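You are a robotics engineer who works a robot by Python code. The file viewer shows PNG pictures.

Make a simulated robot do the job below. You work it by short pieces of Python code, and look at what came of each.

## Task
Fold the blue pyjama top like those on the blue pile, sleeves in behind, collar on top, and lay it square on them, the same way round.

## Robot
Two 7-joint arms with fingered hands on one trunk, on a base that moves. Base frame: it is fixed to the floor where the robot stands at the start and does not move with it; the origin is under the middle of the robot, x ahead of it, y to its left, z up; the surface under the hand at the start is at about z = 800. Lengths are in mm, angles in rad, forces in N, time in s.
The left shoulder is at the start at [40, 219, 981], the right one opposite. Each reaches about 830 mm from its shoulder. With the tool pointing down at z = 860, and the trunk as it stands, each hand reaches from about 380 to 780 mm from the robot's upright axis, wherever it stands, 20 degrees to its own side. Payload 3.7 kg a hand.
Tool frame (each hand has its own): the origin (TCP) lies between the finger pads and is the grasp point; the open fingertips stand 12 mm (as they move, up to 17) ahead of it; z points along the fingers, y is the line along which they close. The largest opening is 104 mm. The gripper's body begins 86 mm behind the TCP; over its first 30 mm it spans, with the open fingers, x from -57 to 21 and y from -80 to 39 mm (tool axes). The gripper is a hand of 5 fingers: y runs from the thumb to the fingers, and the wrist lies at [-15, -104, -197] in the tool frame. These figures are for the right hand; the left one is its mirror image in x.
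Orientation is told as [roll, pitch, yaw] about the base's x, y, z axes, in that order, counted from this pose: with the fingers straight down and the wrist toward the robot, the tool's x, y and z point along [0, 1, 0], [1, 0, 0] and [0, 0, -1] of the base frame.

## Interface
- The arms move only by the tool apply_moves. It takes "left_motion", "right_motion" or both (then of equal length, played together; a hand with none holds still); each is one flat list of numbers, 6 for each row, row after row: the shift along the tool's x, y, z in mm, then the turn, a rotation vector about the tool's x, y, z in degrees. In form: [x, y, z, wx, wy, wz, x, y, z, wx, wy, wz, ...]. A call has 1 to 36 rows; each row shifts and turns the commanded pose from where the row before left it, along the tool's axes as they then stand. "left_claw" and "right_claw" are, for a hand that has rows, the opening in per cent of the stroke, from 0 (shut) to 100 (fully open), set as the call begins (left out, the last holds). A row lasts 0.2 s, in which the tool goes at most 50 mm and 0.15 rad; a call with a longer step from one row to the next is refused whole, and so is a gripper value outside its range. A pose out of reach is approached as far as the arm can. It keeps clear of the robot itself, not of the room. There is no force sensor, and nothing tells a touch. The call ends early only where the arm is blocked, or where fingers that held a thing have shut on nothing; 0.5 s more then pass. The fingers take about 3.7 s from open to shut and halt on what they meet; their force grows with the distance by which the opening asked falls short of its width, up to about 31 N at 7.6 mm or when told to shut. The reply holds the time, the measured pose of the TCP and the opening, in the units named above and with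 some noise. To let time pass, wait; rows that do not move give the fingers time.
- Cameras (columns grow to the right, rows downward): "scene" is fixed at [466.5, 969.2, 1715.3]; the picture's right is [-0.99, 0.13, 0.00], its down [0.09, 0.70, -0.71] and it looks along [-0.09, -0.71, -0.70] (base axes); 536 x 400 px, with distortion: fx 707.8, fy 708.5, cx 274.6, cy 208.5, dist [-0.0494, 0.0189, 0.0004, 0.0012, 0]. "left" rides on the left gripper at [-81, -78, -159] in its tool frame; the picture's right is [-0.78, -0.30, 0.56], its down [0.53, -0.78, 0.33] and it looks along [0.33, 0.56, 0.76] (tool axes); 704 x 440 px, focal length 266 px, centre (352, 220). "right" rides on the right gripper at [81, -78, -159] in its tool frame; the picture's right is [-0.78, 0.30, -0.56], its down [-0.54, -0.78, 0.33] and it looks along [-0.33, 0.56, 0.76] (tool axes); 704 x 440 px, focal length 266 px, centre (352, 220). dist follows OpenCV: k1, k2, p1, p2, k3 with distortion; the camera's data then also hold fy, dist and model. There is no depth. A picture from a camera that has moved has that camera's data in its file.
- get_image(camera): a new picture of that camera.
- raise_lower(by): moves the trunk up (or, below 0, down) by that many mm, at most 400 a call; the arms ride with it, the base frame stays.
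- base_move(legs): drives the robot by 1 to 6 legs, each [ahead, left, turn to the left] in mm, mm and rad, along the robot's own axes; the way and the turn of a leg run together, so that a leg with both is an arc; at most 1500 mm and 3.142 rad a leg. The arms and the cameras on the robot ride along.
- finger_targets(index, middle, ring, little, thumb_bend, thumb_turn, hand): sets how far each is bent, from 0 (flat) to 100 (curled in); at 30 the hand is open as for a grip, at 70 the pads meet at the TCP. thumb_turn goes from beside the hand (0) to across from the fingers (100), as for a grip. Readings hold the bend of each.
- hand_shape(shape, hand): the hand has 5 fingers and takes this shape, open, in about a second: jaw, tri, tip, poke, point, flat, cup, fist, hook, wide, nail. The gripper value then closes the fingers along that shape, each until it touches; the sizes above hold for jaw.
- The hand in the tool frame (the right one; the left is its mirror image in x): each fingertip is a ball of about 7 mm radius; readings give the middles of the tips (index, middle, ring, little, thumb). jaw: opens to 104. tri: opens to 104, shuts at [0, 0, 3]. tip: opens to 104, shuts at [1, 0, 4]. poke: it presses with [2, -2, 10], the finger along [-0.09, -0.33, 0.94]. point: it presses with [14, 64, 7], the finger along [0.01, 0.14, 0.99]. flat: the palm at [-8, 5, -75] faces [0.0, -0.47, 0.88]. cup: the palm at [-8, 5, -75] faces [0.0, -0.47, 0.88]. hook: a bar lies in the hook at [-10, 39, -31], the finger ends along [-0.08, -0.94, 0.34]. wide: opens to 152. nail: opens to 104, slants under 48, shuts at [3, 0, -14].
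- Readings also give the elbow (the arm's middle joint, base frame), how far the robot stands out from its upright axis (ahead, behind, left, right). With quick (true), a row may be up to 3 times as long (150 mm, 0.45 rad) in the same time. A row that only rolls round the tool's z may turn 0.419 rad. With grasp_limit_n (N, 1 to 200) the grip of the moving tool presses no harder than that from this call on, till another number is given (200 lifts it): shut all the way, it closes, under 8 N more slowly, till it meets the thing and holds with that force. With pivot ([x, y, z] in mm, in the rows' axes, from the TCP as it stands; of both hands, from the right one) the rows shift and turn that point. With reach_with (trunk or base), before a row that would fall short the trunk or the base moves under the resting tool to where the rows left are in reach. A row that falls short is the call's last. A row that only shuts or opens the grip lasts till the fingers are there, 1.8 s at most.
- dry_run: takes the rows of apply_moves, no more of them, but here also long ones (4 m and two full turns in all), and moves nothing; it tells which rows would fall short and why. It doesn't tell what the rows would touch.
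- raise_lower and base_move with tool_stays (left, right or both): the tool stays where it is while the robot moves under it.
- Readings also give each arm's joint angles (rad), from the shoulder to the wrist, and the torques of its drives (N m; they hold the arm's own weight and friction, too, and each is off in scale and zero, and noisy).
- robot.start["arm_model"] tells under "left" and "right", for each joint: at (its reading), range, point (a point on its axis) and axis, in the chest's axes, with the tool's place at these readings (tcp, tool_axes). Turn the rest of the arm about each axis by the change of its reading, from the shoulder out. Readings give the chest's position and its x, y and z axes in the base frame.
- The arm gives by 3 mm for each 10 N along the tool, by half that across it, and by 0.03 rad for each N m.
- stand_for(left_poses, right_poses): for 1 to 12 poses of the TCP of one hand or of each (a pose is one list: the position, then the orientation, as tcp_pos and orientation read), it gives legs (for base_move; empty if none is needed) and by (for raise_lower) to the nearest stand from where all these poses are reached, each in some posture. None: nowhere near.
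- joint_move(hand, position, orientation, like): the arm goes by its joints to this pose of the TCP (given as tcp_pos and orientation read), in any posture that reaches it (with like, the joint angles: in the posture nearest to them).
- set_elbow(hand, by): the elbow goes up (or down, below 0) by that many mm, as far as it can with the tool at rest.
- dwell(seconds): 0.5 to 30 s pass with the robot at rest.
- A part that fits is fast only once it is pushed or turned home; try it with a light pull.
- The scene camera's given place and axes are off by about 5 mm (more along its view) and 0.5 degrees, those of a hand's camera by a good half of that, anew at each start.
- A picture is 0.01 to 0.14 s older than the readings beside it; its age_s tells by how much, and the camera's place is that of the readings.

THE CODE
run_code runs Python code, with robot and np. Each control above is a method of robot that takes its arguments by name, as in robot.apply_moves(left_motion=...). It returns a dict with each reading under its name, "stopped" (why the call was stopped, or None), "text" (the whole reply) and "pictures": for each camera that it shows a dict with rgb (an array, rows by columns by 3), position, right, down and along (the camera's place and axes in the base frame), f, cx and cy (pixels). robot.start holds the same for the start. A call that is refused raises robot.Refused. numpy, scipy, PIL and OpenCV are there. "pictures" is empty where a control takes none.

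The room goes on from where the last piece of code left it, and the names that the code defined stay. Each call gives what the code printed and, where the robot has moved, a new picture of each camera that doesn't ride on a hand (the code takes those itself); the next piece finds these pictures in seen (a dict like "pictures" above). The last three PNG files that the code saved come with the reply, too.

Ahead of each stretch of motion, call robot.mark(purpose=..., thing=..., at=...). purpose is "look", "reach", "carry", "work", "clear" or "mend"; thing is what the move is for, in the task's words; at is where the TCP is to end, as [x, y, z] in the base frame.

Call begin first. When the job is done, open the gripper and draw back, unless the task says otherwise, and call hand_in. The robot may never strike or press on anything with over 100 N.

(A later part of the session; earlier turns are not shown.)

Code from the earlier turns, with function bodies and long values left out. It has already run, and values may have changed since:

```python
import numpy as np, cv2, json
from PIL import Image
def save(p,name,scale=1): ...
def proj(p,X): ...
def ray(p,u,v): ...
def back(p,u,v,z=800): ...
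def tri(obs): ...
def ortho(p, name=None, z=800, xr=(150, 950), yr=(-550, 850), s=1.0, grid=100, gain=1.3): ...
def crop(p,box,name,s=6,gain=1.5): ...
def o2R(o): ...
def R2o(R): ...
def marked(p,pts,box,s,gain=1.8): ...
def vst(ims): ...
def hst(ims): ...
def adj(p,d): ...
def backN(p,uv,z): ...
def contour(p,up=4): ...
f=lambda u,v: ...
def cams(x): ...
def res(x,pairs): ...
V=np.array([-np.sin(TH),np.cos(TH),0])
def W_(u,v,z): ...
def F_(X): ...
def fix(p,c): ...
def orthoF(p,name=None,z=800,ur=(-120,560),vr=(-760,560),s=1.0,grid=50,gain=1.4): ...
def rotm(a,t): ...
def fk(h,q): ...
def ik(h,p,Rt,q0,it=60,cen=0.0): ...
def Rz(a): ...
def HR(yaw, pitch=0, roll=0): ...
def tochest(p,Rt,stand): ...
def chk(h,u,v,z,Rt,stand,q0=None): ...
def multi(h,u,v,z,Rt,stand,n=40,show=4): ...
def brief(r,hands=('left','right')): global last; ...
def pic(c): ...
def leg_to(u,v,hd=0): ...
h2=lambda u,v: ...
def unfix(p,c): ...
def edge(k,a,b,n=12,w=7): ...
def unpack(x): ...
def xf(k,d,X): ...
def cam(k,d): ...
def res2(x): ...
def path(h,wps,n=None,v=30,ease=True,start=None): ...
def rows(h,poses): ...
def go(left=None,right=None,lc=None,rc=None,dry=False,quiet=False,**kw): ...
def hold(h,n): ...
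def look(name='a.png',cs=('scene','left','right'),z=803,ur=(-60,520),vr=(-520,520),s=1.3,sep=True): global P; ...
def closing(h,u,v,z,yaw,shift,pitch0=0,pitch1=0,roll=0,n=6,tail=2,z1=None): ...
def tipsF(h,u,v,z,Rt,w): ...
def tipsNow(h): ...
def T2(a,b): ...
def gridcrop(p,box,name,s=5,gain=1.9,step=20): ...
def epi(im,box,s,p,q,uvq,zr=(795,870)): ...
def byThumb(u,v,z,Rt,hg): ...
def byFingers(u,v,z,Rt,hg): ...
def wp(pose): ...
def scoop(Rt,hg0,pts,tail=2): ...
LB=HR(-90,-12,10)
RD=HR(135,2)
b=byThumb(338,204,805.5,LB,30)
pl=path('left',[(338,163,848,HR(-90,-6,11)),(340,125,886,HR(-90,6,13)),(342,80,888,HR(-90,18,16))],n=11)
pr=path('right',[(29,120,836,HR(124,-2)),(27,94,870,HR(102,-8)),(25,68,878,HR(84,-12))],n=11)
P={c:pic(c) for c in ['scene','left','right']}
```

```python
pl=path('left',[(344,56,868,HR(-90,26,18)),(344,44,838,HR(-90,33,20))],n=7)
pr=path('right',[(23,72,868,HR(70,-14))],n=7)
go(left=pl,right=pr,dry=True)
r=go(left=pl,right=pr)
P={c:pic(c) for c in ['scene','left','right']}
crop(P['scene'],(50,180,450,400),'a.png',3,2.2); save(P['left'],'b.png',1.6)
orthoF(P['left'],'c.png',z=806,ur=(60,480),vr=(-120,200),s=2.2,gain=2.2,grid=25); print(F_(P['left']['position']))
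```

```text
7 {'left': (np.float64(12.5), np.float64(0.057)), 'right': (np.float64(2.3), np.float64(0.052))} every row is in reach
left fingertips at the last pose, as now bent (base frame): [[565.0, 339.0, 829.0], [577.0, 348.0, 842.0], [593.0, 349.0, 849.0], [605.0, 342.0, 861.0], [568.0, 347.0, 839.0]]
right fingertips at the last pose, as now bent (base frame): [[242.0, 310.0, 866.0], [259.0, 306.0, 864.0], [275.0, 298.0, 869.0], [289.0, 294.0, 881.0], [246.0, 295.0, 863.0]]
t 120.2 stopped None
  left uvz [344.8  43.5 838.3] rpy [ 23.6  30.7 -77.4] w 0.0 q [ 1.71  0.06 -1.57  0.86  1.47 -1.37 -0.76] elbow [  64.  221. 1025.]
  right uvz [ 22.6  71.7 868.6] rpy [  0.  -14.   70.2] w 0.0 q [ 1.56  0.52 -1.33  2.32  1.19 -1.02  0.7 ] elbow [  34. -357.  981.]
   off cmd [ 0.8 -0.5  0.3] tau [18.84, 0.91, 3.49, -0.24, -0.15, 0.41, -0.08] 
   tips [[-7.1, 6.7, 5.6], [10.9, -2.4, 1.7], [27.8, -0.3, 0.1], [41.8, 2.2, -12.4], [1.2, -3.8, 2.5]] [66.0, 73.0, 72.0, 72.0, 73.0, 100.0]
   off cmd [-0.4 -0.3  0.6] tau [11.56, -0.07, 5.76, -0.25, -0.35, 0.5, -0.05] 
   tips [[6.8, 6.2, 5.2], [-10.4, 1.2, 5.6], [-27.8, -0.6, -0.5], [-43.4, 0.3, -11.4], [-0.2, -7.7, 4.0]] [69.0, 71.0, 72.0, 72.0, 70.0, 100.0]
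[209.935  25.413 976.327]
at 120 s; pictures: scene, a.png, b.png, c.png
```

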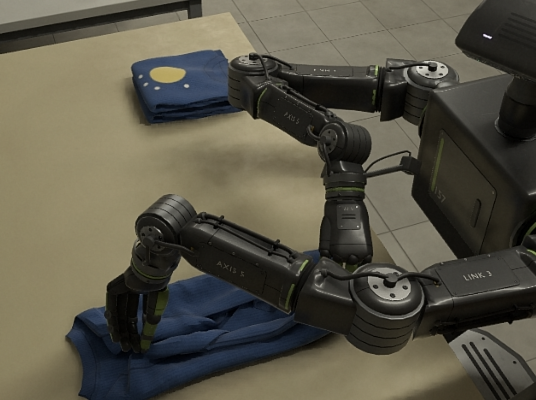

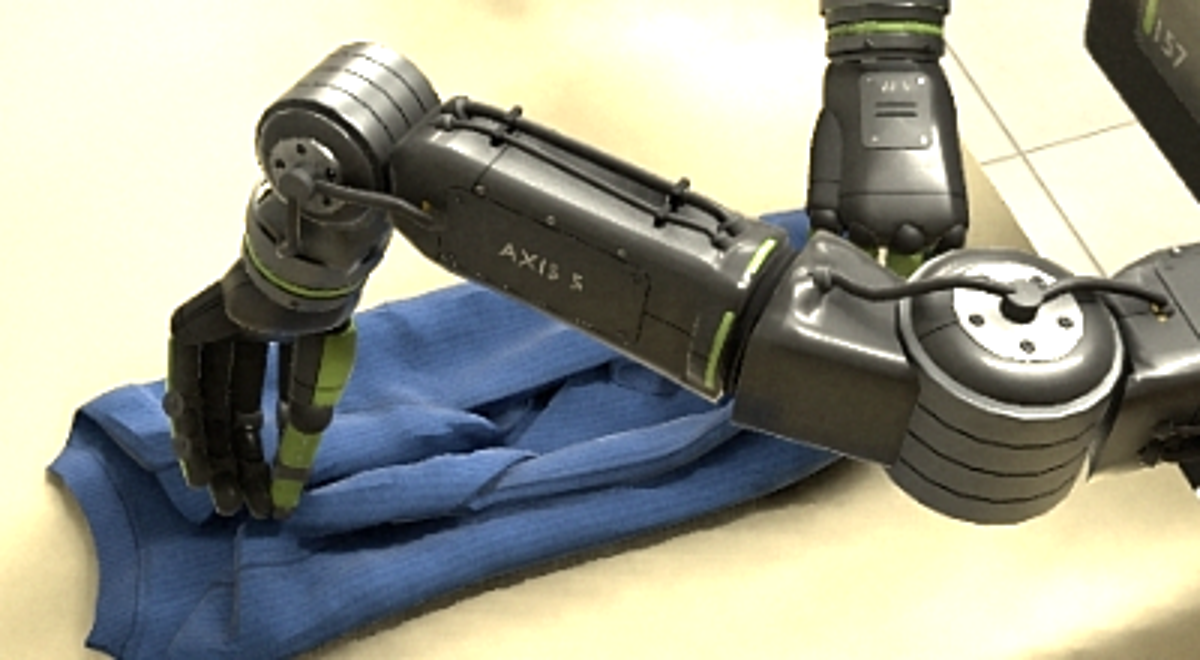

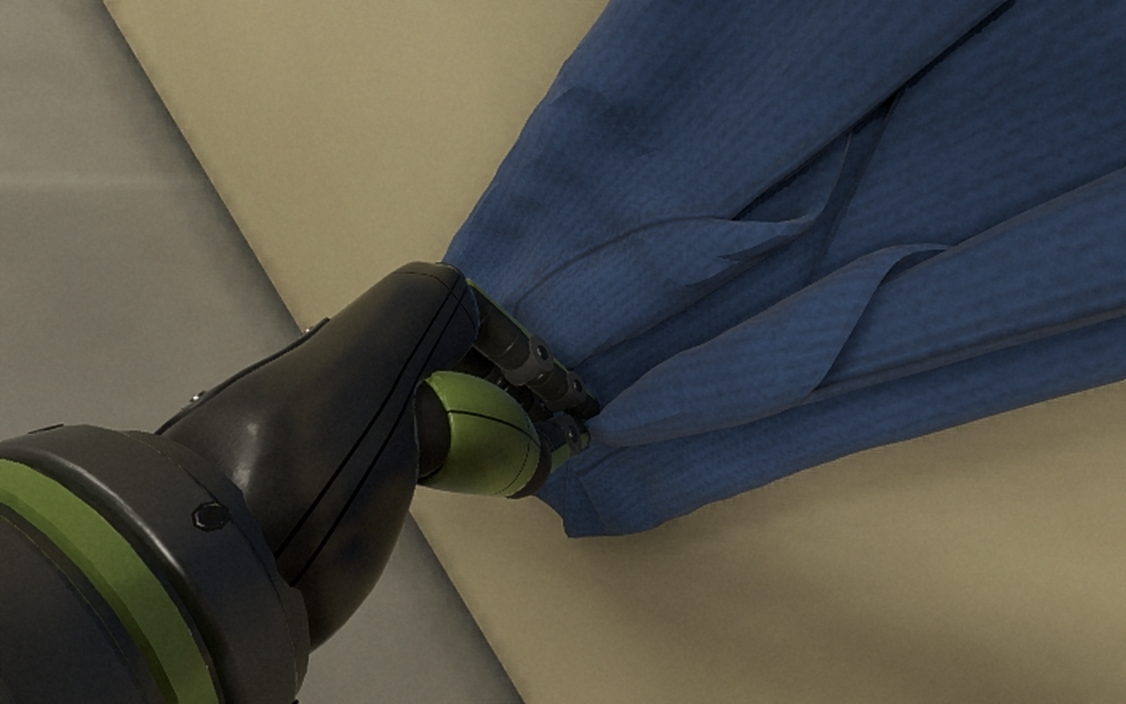

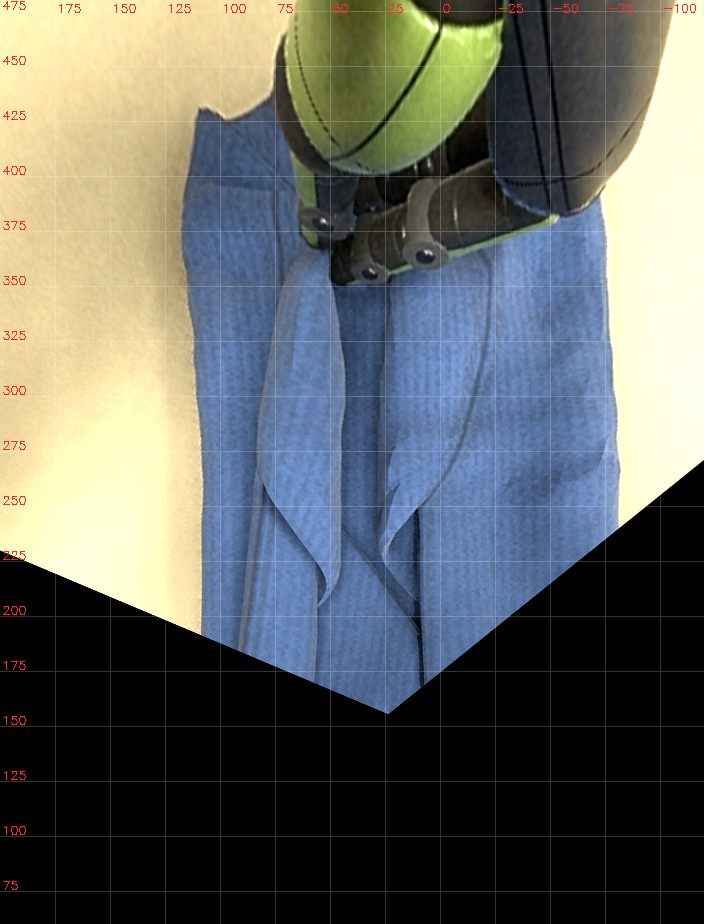

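```python
robot.mark(purpose='mend',thing='edge strip of the left side of the blue pyjama top, to turn it inward',at=W_(215,75,840).tolist())
LC=HR(-90,-28,2)
pl=hold('left',4)+path('left',[(344,34,848,HR(-90,33,20)),(335,40,890,HR(-90,20,17)),(265,95,895,HR(-90,-8,8)),(212,112,862,LC)],n=16)
go(left=pl,dry=True)
r=go(left=pl,lc=42)
P={c:pic(c) for c in ['scene','left','right']}
gridcrop(P['scene'],(50,260,370,400),'a.png',4,2.2); save(P['left'],'b.png',1.6); gridcrop(P['left'],(270,140,560,350),'c.png',4,2.4)
```

```text
20 {'left': (np.float64(22.1), np.float64(0.107))} every row is in reach
left fingertips at the last pose, as now bent (base frame): [[419.0, 372.0, 861.0], [435.0, 385.0, 860.0], [452.0, 388.0, 863.0], [464.0, 394.0, 875.0], [425.0, 383.0, 859.0]]
t 126.2 stopped None
  left uvz [212.9 111.4 862.7] rpy [  2.2 -27.8 -90.8] w 43.7 q [ 1.24  0.79 -1.01  1.48  2.23 -1.19 -1.05] elbow [-24. 435. 912.]
   off cmd [ 0.9 -0.6  0.7] tau [15.17, 1.38, 4.46, 1.53, 0.77, 0.7, -0.02] 
   tips [[-5.7, 29.1, 4.6], [11.8, 29.1, 3.5], [27.4, 30.7, 0.3], [43.4, 30.6, -12.0], [0.0, -29.6, 3.2]] [53.0, 53.0, 53.0, 54.0, 52.0, 100.0]
at 126 s; pictures: scene, a.png, b.png, c.png
```

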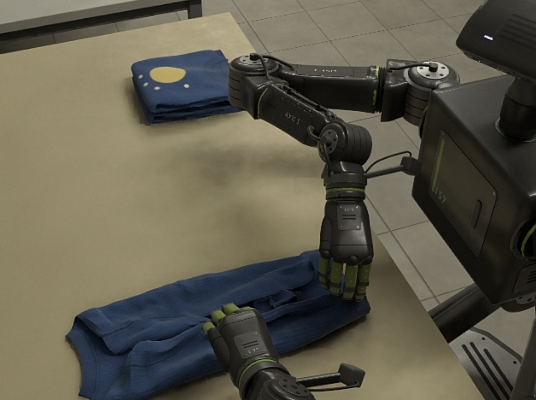

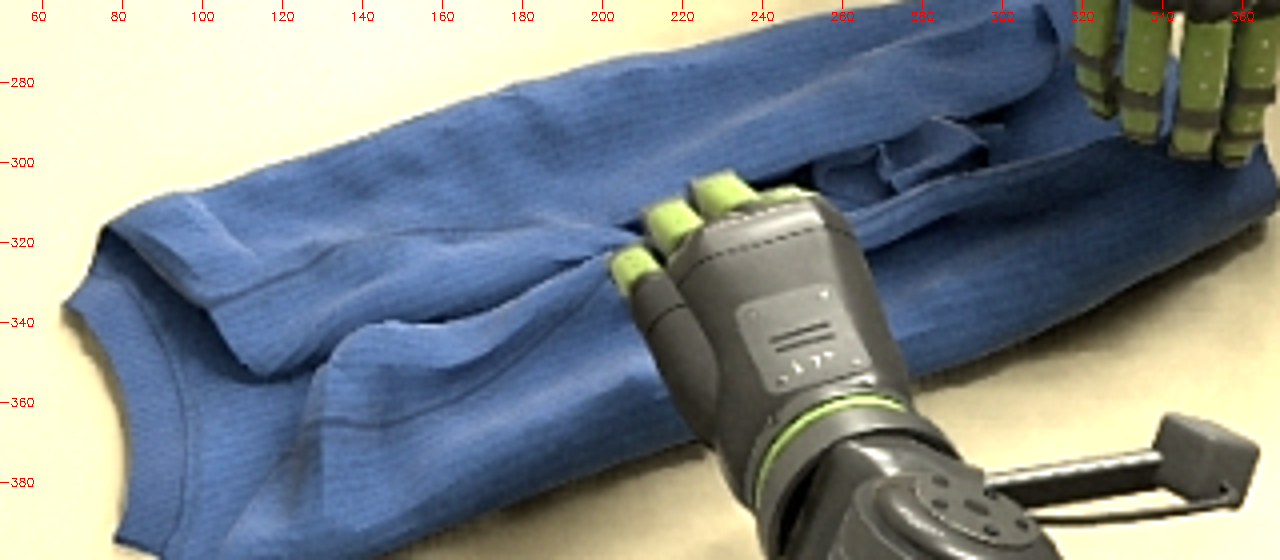

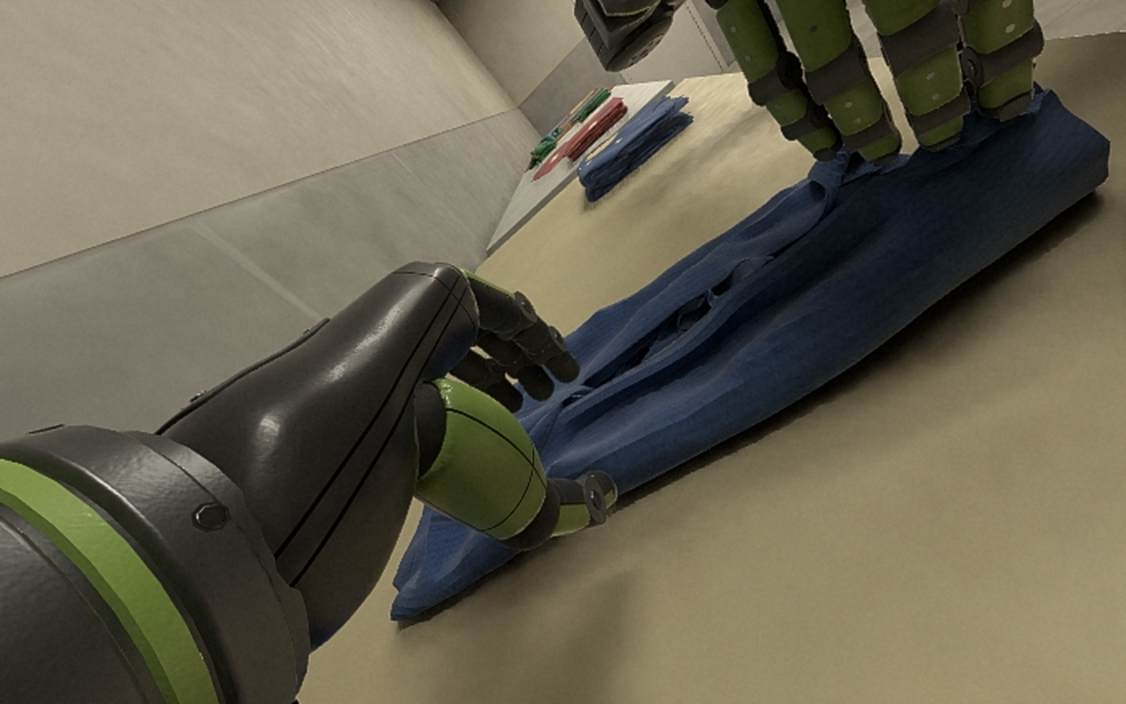

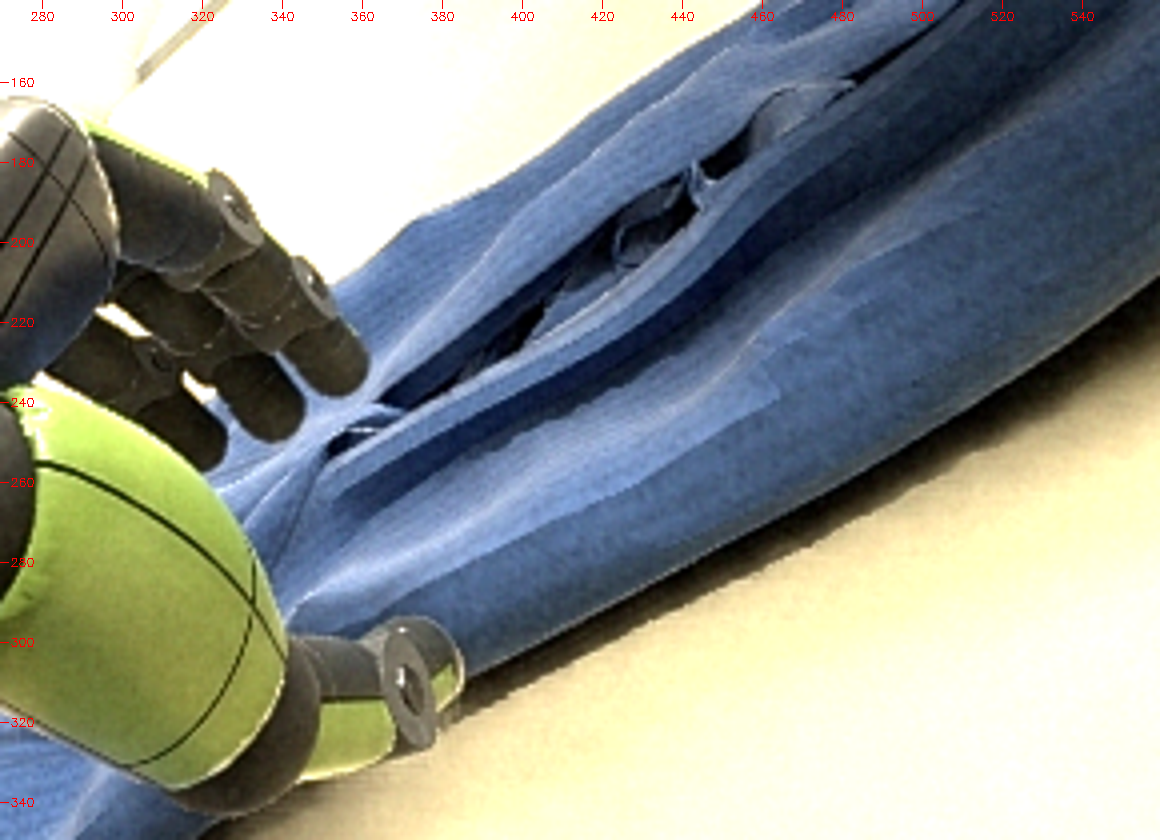

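```python
cu=np.array([(204,322),(262,316),(290,304.5),(305,300),(325,294.5),(345,290)])
for uv in [(380,241),(400,231),(430,209),(452,188),(480,168),(510,145)]:
    zs=np.arange(805,880,.5); Xs=np.array([back(P['left'],*uv,z) for z in zs]); q=proj(P['scene'],Xs-5*V+[0,0,2])
    e=np.abs(q[:,1]-np.interp(q[:,0],cu[:,0],cu[:,1])); print(uv,F_(Xs[e.argmin()]).round())
for uv in [(420,234),(440,236),(400,280),(420,290)]: print(uv,[F_(back(P['left'],*uv,z)).round() for z in (802,810,818,826)])
```

```text
(380, 241) [225.  13. 805.]
(400, 231) [198.  18. 805.]
(430, 209) [156.  38. 820.]
(452, 188) [130.  40. 827.]
(480, 168) [102.  37. 826.]
(510, 145) [ 75.  40. 830.]
(420, 234) [array([179.,  38., 802.]), array([177.,  49., 810.]), array([174.,  60., 818.]), array([172.,  70., 826.])]
(440, 236) [array([162.,  57., 802.]), array([161.,  67., 810.]), array([159.,  77., 818.]), array([158.,  87., 826.])]
(400, 280) [array([212.,  80., 802.]), array([208.,  89., 810.]), array([204.,  98., 818.]), array([199., 107., 826.])]
(420, 290) [array([196., 102., 802.]), array([192., 110., 810.]), array([189., 117., 818.]), array([186., 125., 826.])]
at 126 s; pictures: none, as the robot has not moved
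```

```python
LC=HR(-100,-26,2)
ws=[wp(byThumb(185,105,834,LC,30)),wp(byThumb(180,72,828,LC,30)),wp(byThumb(178,36,826,LC,30)),wp(byThumb(180,24,834,LC,30)),wp(byThumb(195,35,875,HR(-98,-18,3),30))]
pl=path('left',ws,n=14); go(left=pl,dry=True)
r=go(left=pl)
P={c:pic(c) for c in ['scene','left','right']}
gridcrop(P['scene'],(50,230,400,400),'a.png',4,2.2); save(P['left'],'b.png',1.6); gridcrop(P['left'],(300,120,640,400),'c.png',3,2.6)
```

```text
14 {'left': (np.float64(21.0), np.float64(0.05))} every row is in reach
left fingertips at the last pose, as now bent (base frame): [[422.0, 245.0, 892.0], [439.0, 247.0, 893.0], [455.0, 248.0, 898.0], [469.0, 252.0, 911.0], [424.0, 302.0, 875.0]]
t 130.2 stopped None
  left uvz [190.8   7.5 887.2] rpy [  3.2 -17.8 -98.9] w 43.7 q [ 1.43  0.53 -1.13  1.49  2.06 -1.21 -0.84] elbow [ 30. 369. 948.]
   off cmd [ 0.3 -0.3 -0.2] tau [16.56, 0.37, 4.97, 0.99, 0.76, 0.72, -0.03] 
   tips [[-5.7, 29.1, 4.6], [11.8, 29.1, 3.5], [27.4, 30.7, 0.3], [43.4, 30.6, -12.0], [0.0, -29.6, 3.2]] [53.0, 53.0, 53.0, 54.0, 52.0, 100.0]
at 130 s; pictures: scene, a.png, b.png, c.png
```

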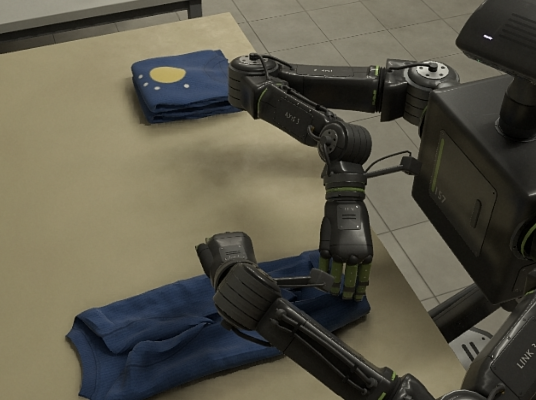

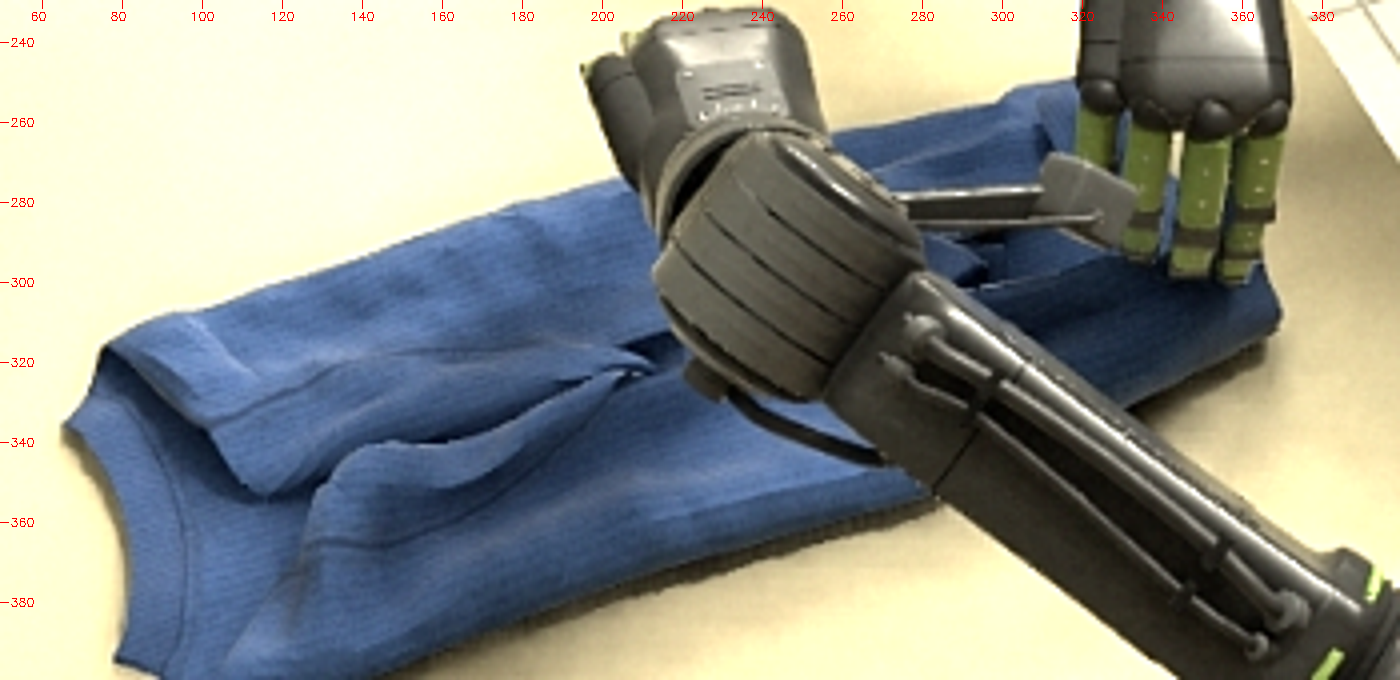

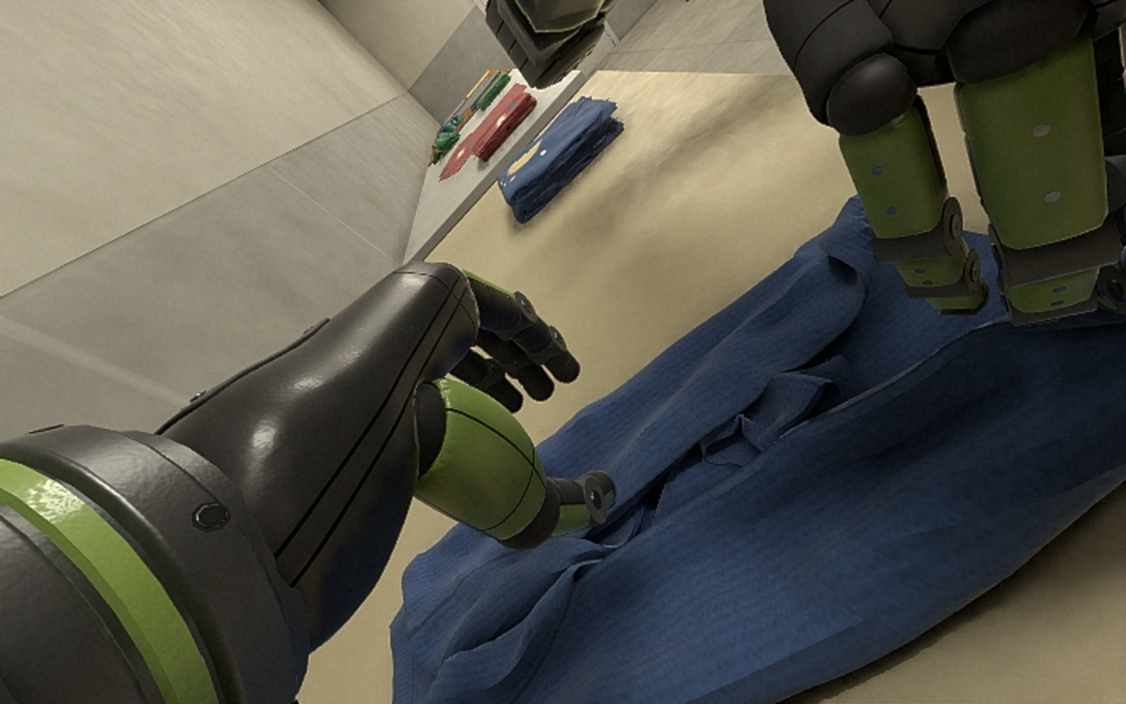

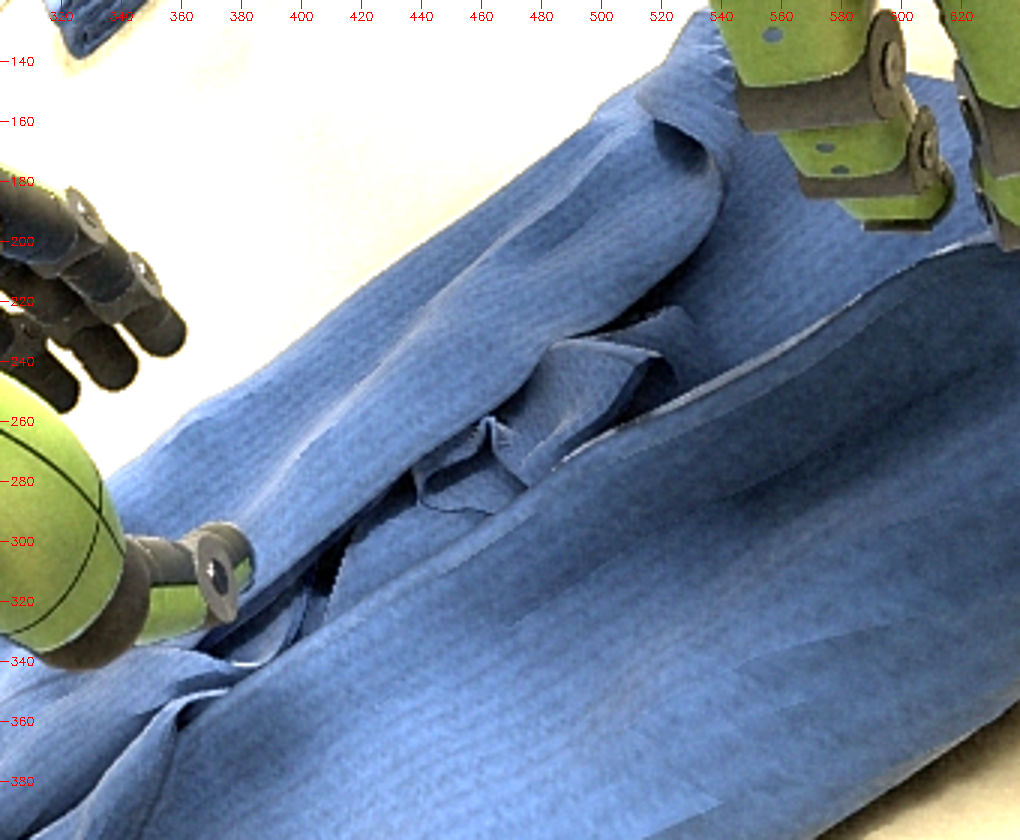

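```python
robot.mark(purpose='work',thing='left hem corner of the blue pyjama top, laid on the back',at=W_(24,97,821).tolist())
pl=path('left',[(250,60,915,HR(-80,-10,3)),(340,95,915,HR(-40,0,6))],n=13)
pr=hold('right',3)+path('right',[(23,88,848,HR(62,-12)),(24,97,821,HR(56,-10))],n=8)
go(left=pl,right=pr,dry=True)
r=go(left=pl,right=pr)
P={c:pic(c) for c in ['scene','left','right']}
gridcrop(P['scene'],(50,230,400,400),'a.png',4,2.2); save(P['left'],'b.png',1.6); gridcrop(P['right'],(200,180,460,440),'c.png',4,2.6)
```

```text
13 {'left': (np.float64(20.9), np.float64(0.125)), 'right': (np.float64(9.8), np.float64(0.046))} every row is in reach
left fingertips at the last pose, as now bent (base frame): [[576.0, 373.0, 911.0], [584.0, 388.0, 913.0], [593.0, 403.0, 918.0], [600.0, 414.0, 932.0], [527.0, 406.0, 912.0]]
right fingertips at the last pose, as now bent (base frame): [[240.0, 335.0, 818.0], [254.0, 324.0, 817.0], [269.0, 316.0, 822.0], [282.0, 309.0, 834.0], [240.0, 321.0, 817.0]]
t 133.9 stopped None
  left uvz [340.7  95.3 915. ] rpy [  6.   -0.4 -40. ] w 43.7 q [ 1.76  0.45 -1.46  1.2   1.52 -1.17  0.05] elbow [  37.  343. 1040.]
  right uvz [ 23.4  97.  821.9] rpy [ -0.  -10.3  56. ] w 0.0 q [ 1.52  0.33 -1.46  2.32  0.88 -1.25  1.09] elbow [  56. -300.  967.]
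   off cmd [0.7 0.3 0. ] tau [17.65, 0.01, 4.71, 0.09, -0.08, 0.89, -0.07] 
   tips [[-5.7, 29.1, 4.6], [11.8, 29.1, 3.5], [27.4, 30.7, 0.3], [43.4, 30.6, -12.0], [0.0, -29.6, 3.2]] [53.0, 53.0, 53.0, 54.0, 52.0, 100.0]
   off cmd [-0.6  0.   0.9] tau [11.35, 0.76, 5.48, 0.77, -0.5, 0.16, -0.12] 
   tips [[6.8, 6.2, 5.2], [-10.4, 1.2, 5.6], [-27.8, -0.6, -0.5], [-43.4, 0.3, -11.4], [1.7, -7.2, 4.3]] [69.0, 71.0, 72.0, 72.0, 70.0, 100.0]
at 134 s; pictures: scene, a.png, b.png, c.png
```

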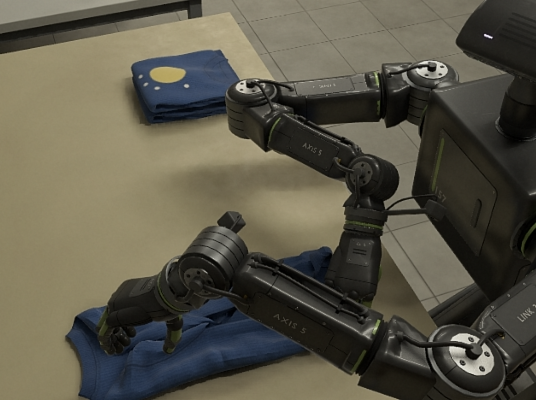

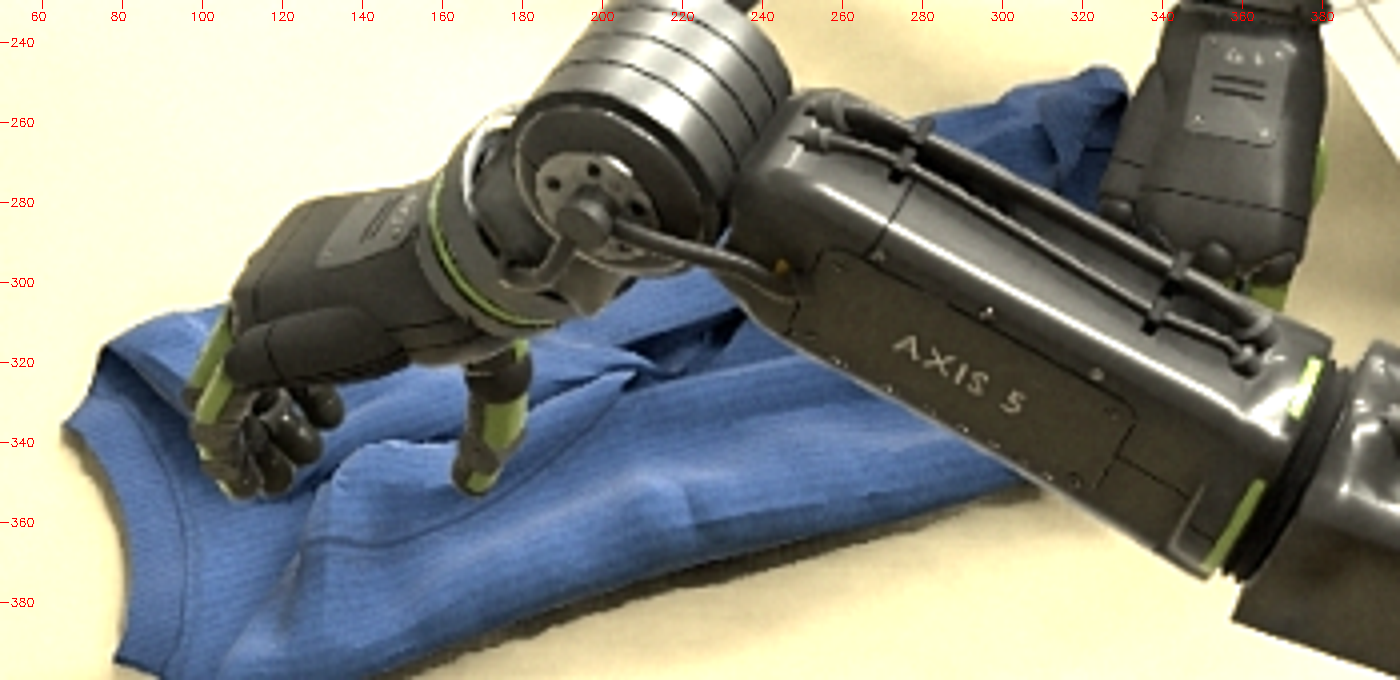

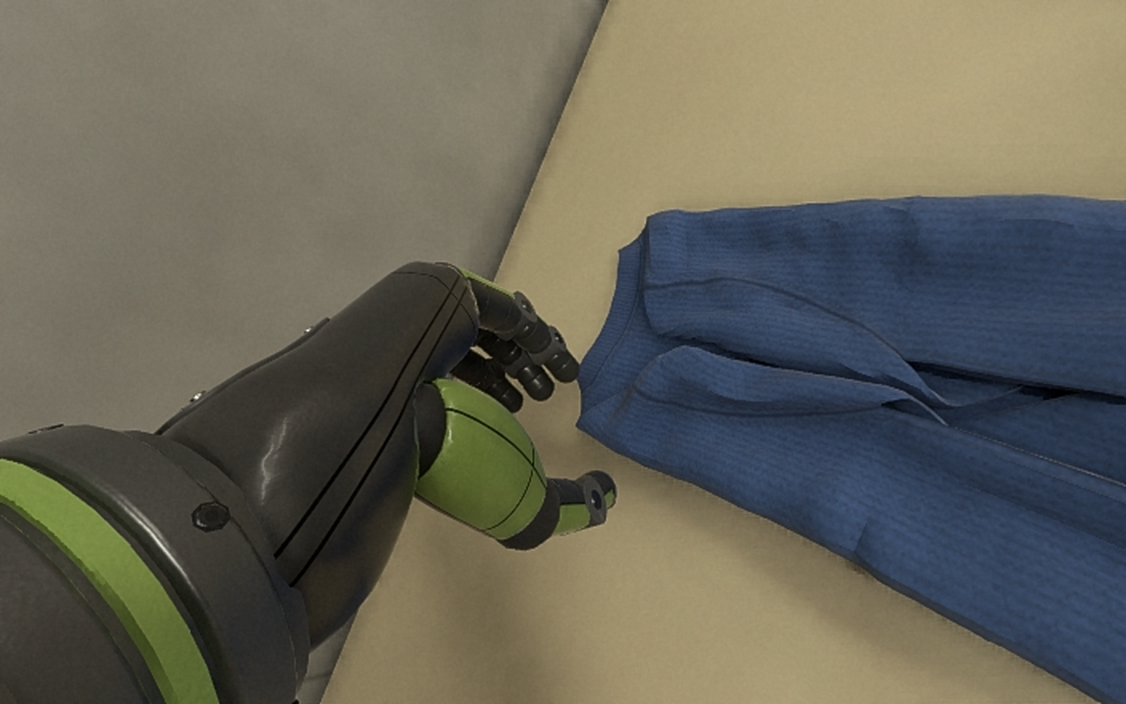

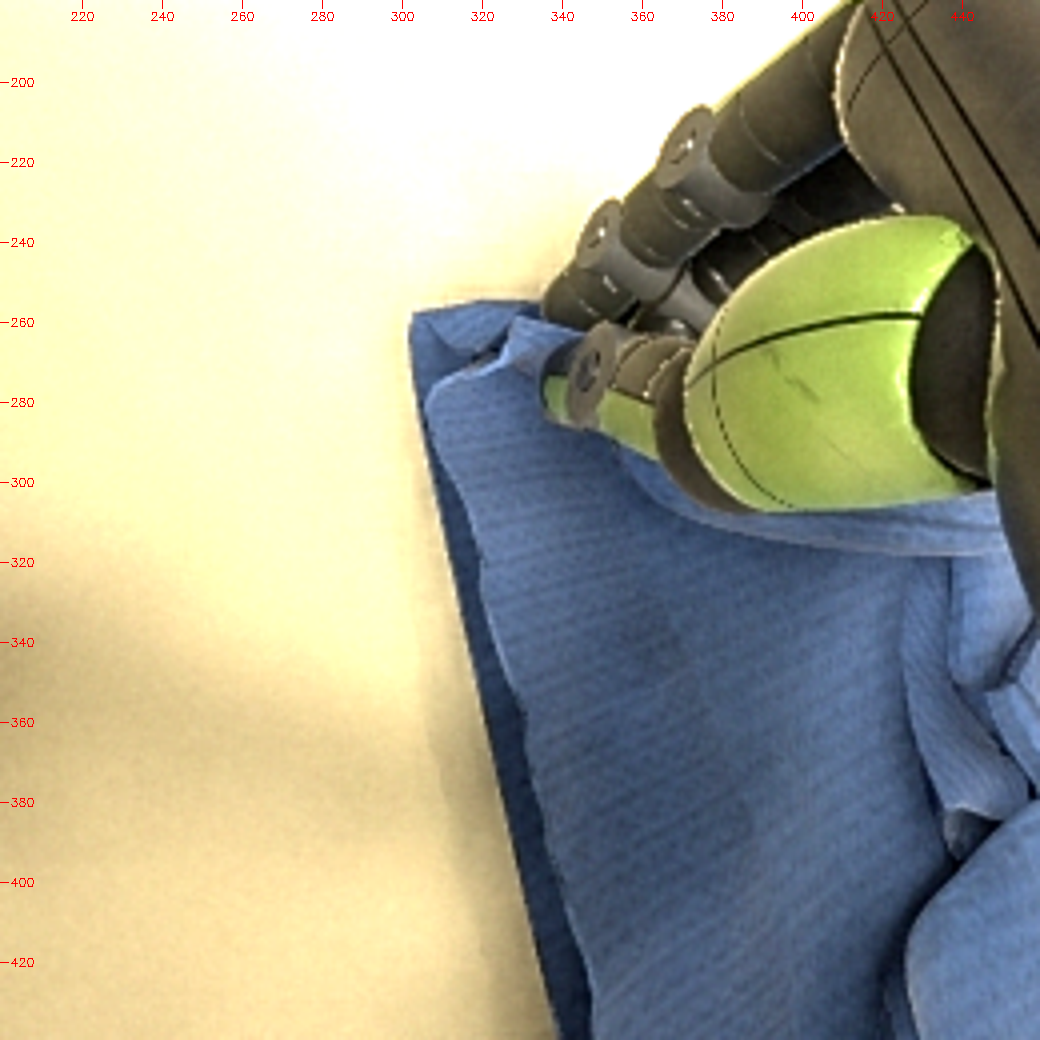

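```python
robot.mark(purpose='clear',thing='left hem corner of the blue pyjama top',at=W_(40,10,890).tolist())
print(tipsNow('right'))
pr=[]
for i in range(1,11):
    f_=i/10; g=np.clip((i-2)/8,0,1); hg=7+22*min(1,i*.2/1.6)
    pr.append(byFingers(28-20*g,104-42*g,822-7*min(1,f_*2),HR(56+8*f_,-10+26*min(1,f_*1.6)),hg))
pr+=path('right',[(5,22,850,HR(68,12)),(45,0,900,HR(70,5))],n=6,start=pr[-1])
go(right=pr,dry=True)
r=go(right=pr,rc=42)
P={c:pic(c) for c in ['scene','left','right']}
save(P['right'],'b.png',1.6); save(P['left'],'a.png',1.6)
Image.fromarray(hst([orthoF(P['right'],z=808,ur=(-30,480),vr=(-130,160),s=1.9,gain=2.2,grid=25),orthoF(P['left'],z=806,ur=(-30,480),vr=(-130,160),s=1.9,gain=2.2,grid=25)])).save('c.png')
```

```text
[[ 21.7 106.7 810.9]
 [ 33.3  93.  809.6]
 [ 46.1  80.9 815.3]
 [ 58.4  71.3 826.2]
 [ 18.5  92.8 809.4]]
16 {'right': (np.float64(23.3), np.float64(0.074))} every row is in reach
right fingertips at the last pose, as now bent (base frame): [[279.0, 242.0, 896.0], [295.0, 235.0, 896.0], [312.0, 232.0, 901.0], [327.0, 232.0, 913.0], [282.0, 229.0, 898.0]]
t 137.7 stopped None
  right uvz [ 44.7  -0.5 900.8] rpy [ 0.2  5.2 70. ] w 44.2 q [ 1.68  0.55 -1.22  2.13  1.66 -1.35  0.41] elbow [  27. -366. 1017.]
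   off cmd [-0.3 -0.5  0.8] tau [12.28, -0.13, 5.68, -0.64, -0.09, 0.33, -0.05] 
   tips [[5.6, 28.8, 3.5], [-11.0, 28.6, 3.9], [-26.4, 29.2, -0.8], [-42.0, 31.5, -11.9], [-0.2, -30.4, 3.3]] [53.0, 54.0, 54.0, 53.0, 52.0, 100.0]
at 138 s; pictures: scene, b.png, a.png, c.png
```

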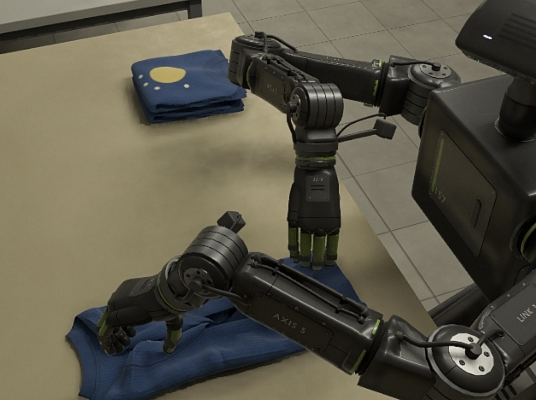

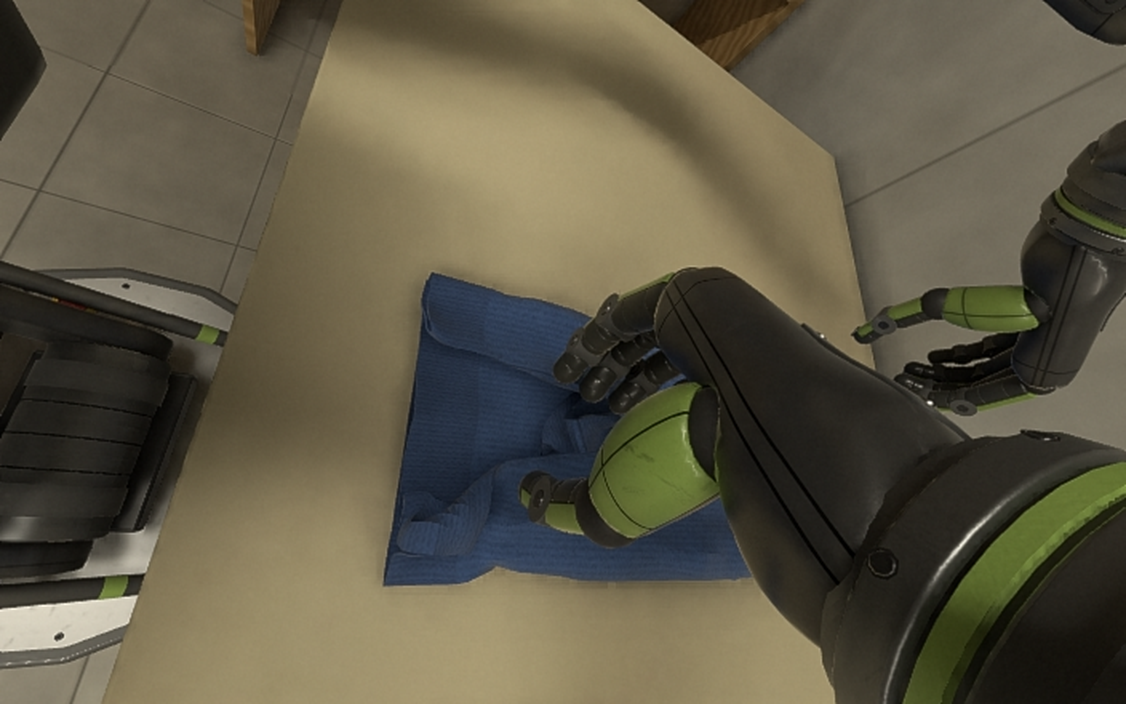

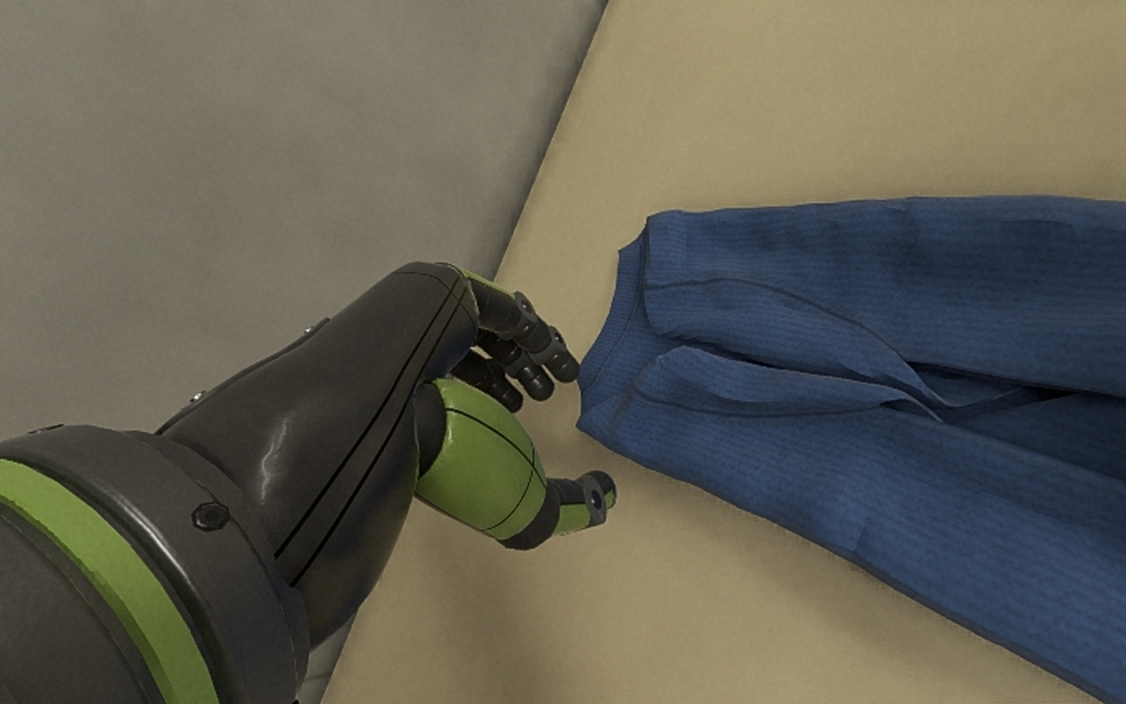

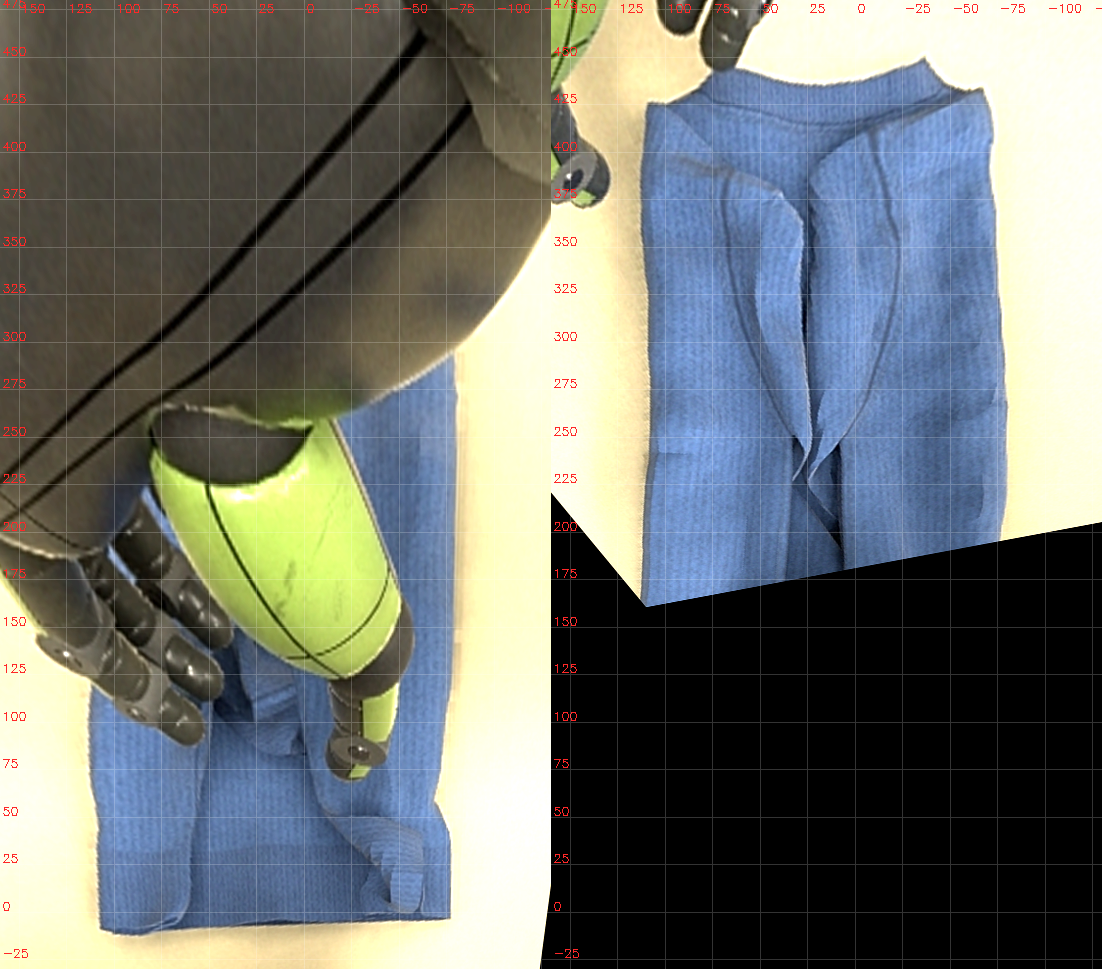

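```python
robot.mark(purpose='work',thing='right hem corner of the blue pyjama top, brushed flat',at=W_(8,8,825).tolist())
RE=HR(88,-20)
ws=[wp(byThumb(52,-72,850,HR(82,-14),30)),wp(byThumb(50,-68,819,RE,30)),wp(byThumb(32,-49,815,RE,30)),wp(byThumb(6,-22,814,RE,30)),wp(byThumb(0,-14,830,RE,30)),wp(byThumb(50,-40,885,HR(70,-10),30))]
pr=path('right',ws[:2],n=7)
pr+=path('right',ws[2:5],n=7,start=pr[-1],ease=False); pr+=path('right',ws[5:],n=5,start=pr[-1])
go(right=pr,dry=True)
r=go(right=pr)
P={c:pic(c) for c in ['scene','left','right']}
save(P['right'],'b.png',1.6)
orthoF(P['right'],'c.png',z=806,ur=(-30,200),vr=(-130,160),s=3,gain=2.2,grid=25)
```

```text
19 {'right': (np.float64(23.9), np.float64(0.114))} every row is in reach
right fingertips at the last pose, as now bent (base frame): [[299.0, 256.0, 896.0], [316.0, 254.0, 896.0], [331.0, 251.0, 900.0], [346.0, 250.0, 912.0], [297.0, 198.0, 887.0]]
t 142.4 stopped None
  right uvz [ 58.8 -12.7 894.8] rpy [  0.  -10.2  70.1] w 44.2 q [ 1.48  0.75 -1.11  2.26  1.53 -1.13  0.32] elbow [  -7. -420.  968.]
   off cmd [-1.1  0.   1.3] tau [12.11, 0.31, 5.56, -0.6, -0.08, 0.52, -0.05] 
   tips [[5.6, 28.8, 3.5], [-11.0, 28.6, 3.9], [-26.4, 29.2, -0.8], [-42.0, 31.5, -11.9], [-0.2, -30.4, 3.3]] [53.0, 54.0, 54.0, 53.0, 53.0, 100.0]
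at 142 s; pictures: scene, b.png, c.png
```

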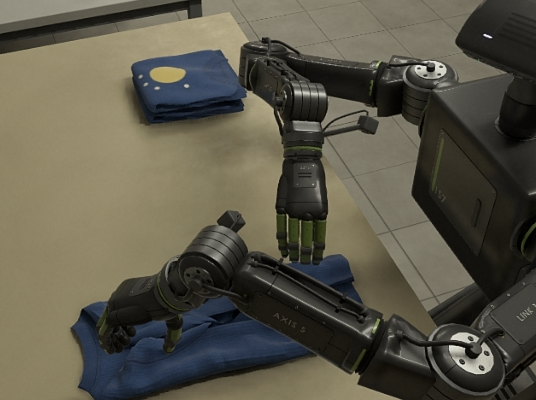

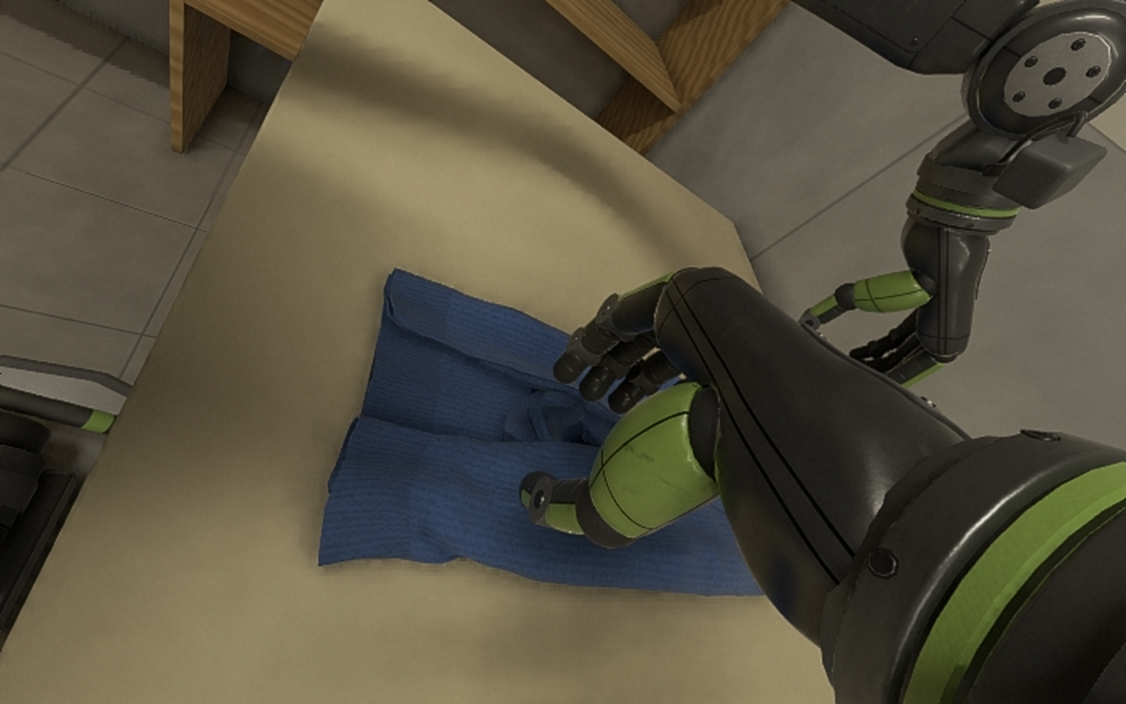

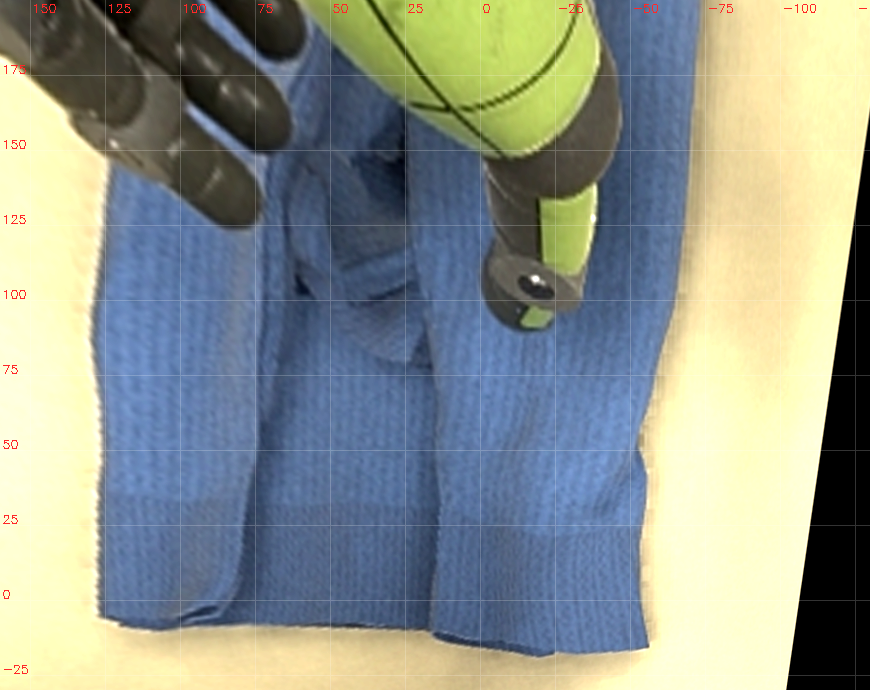

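```python
print(F_(P['left']['position']))
Image.fromarray(hst([orthoF(P['left'],z=803,ur=(150,480),vr=(-130,160),s=2.4,gain=2.2,grid=25),orthoF(P['scene'],z=806,ur=(150,480),vr=(-130,160),s=2.4,gain=2.2,grid=25)])).save('a.png')
Image.fromarray(hst([gridcrop(P['left'],(340,110,480,310),None,4,2.4),gridcrop(P['scene'],(55,290,175,400),None,6,2.4)])).save('b.png')
```

```text
[ 218.076   74.354 1063.891]
at 142 s; pictures: a.png, b.png
```

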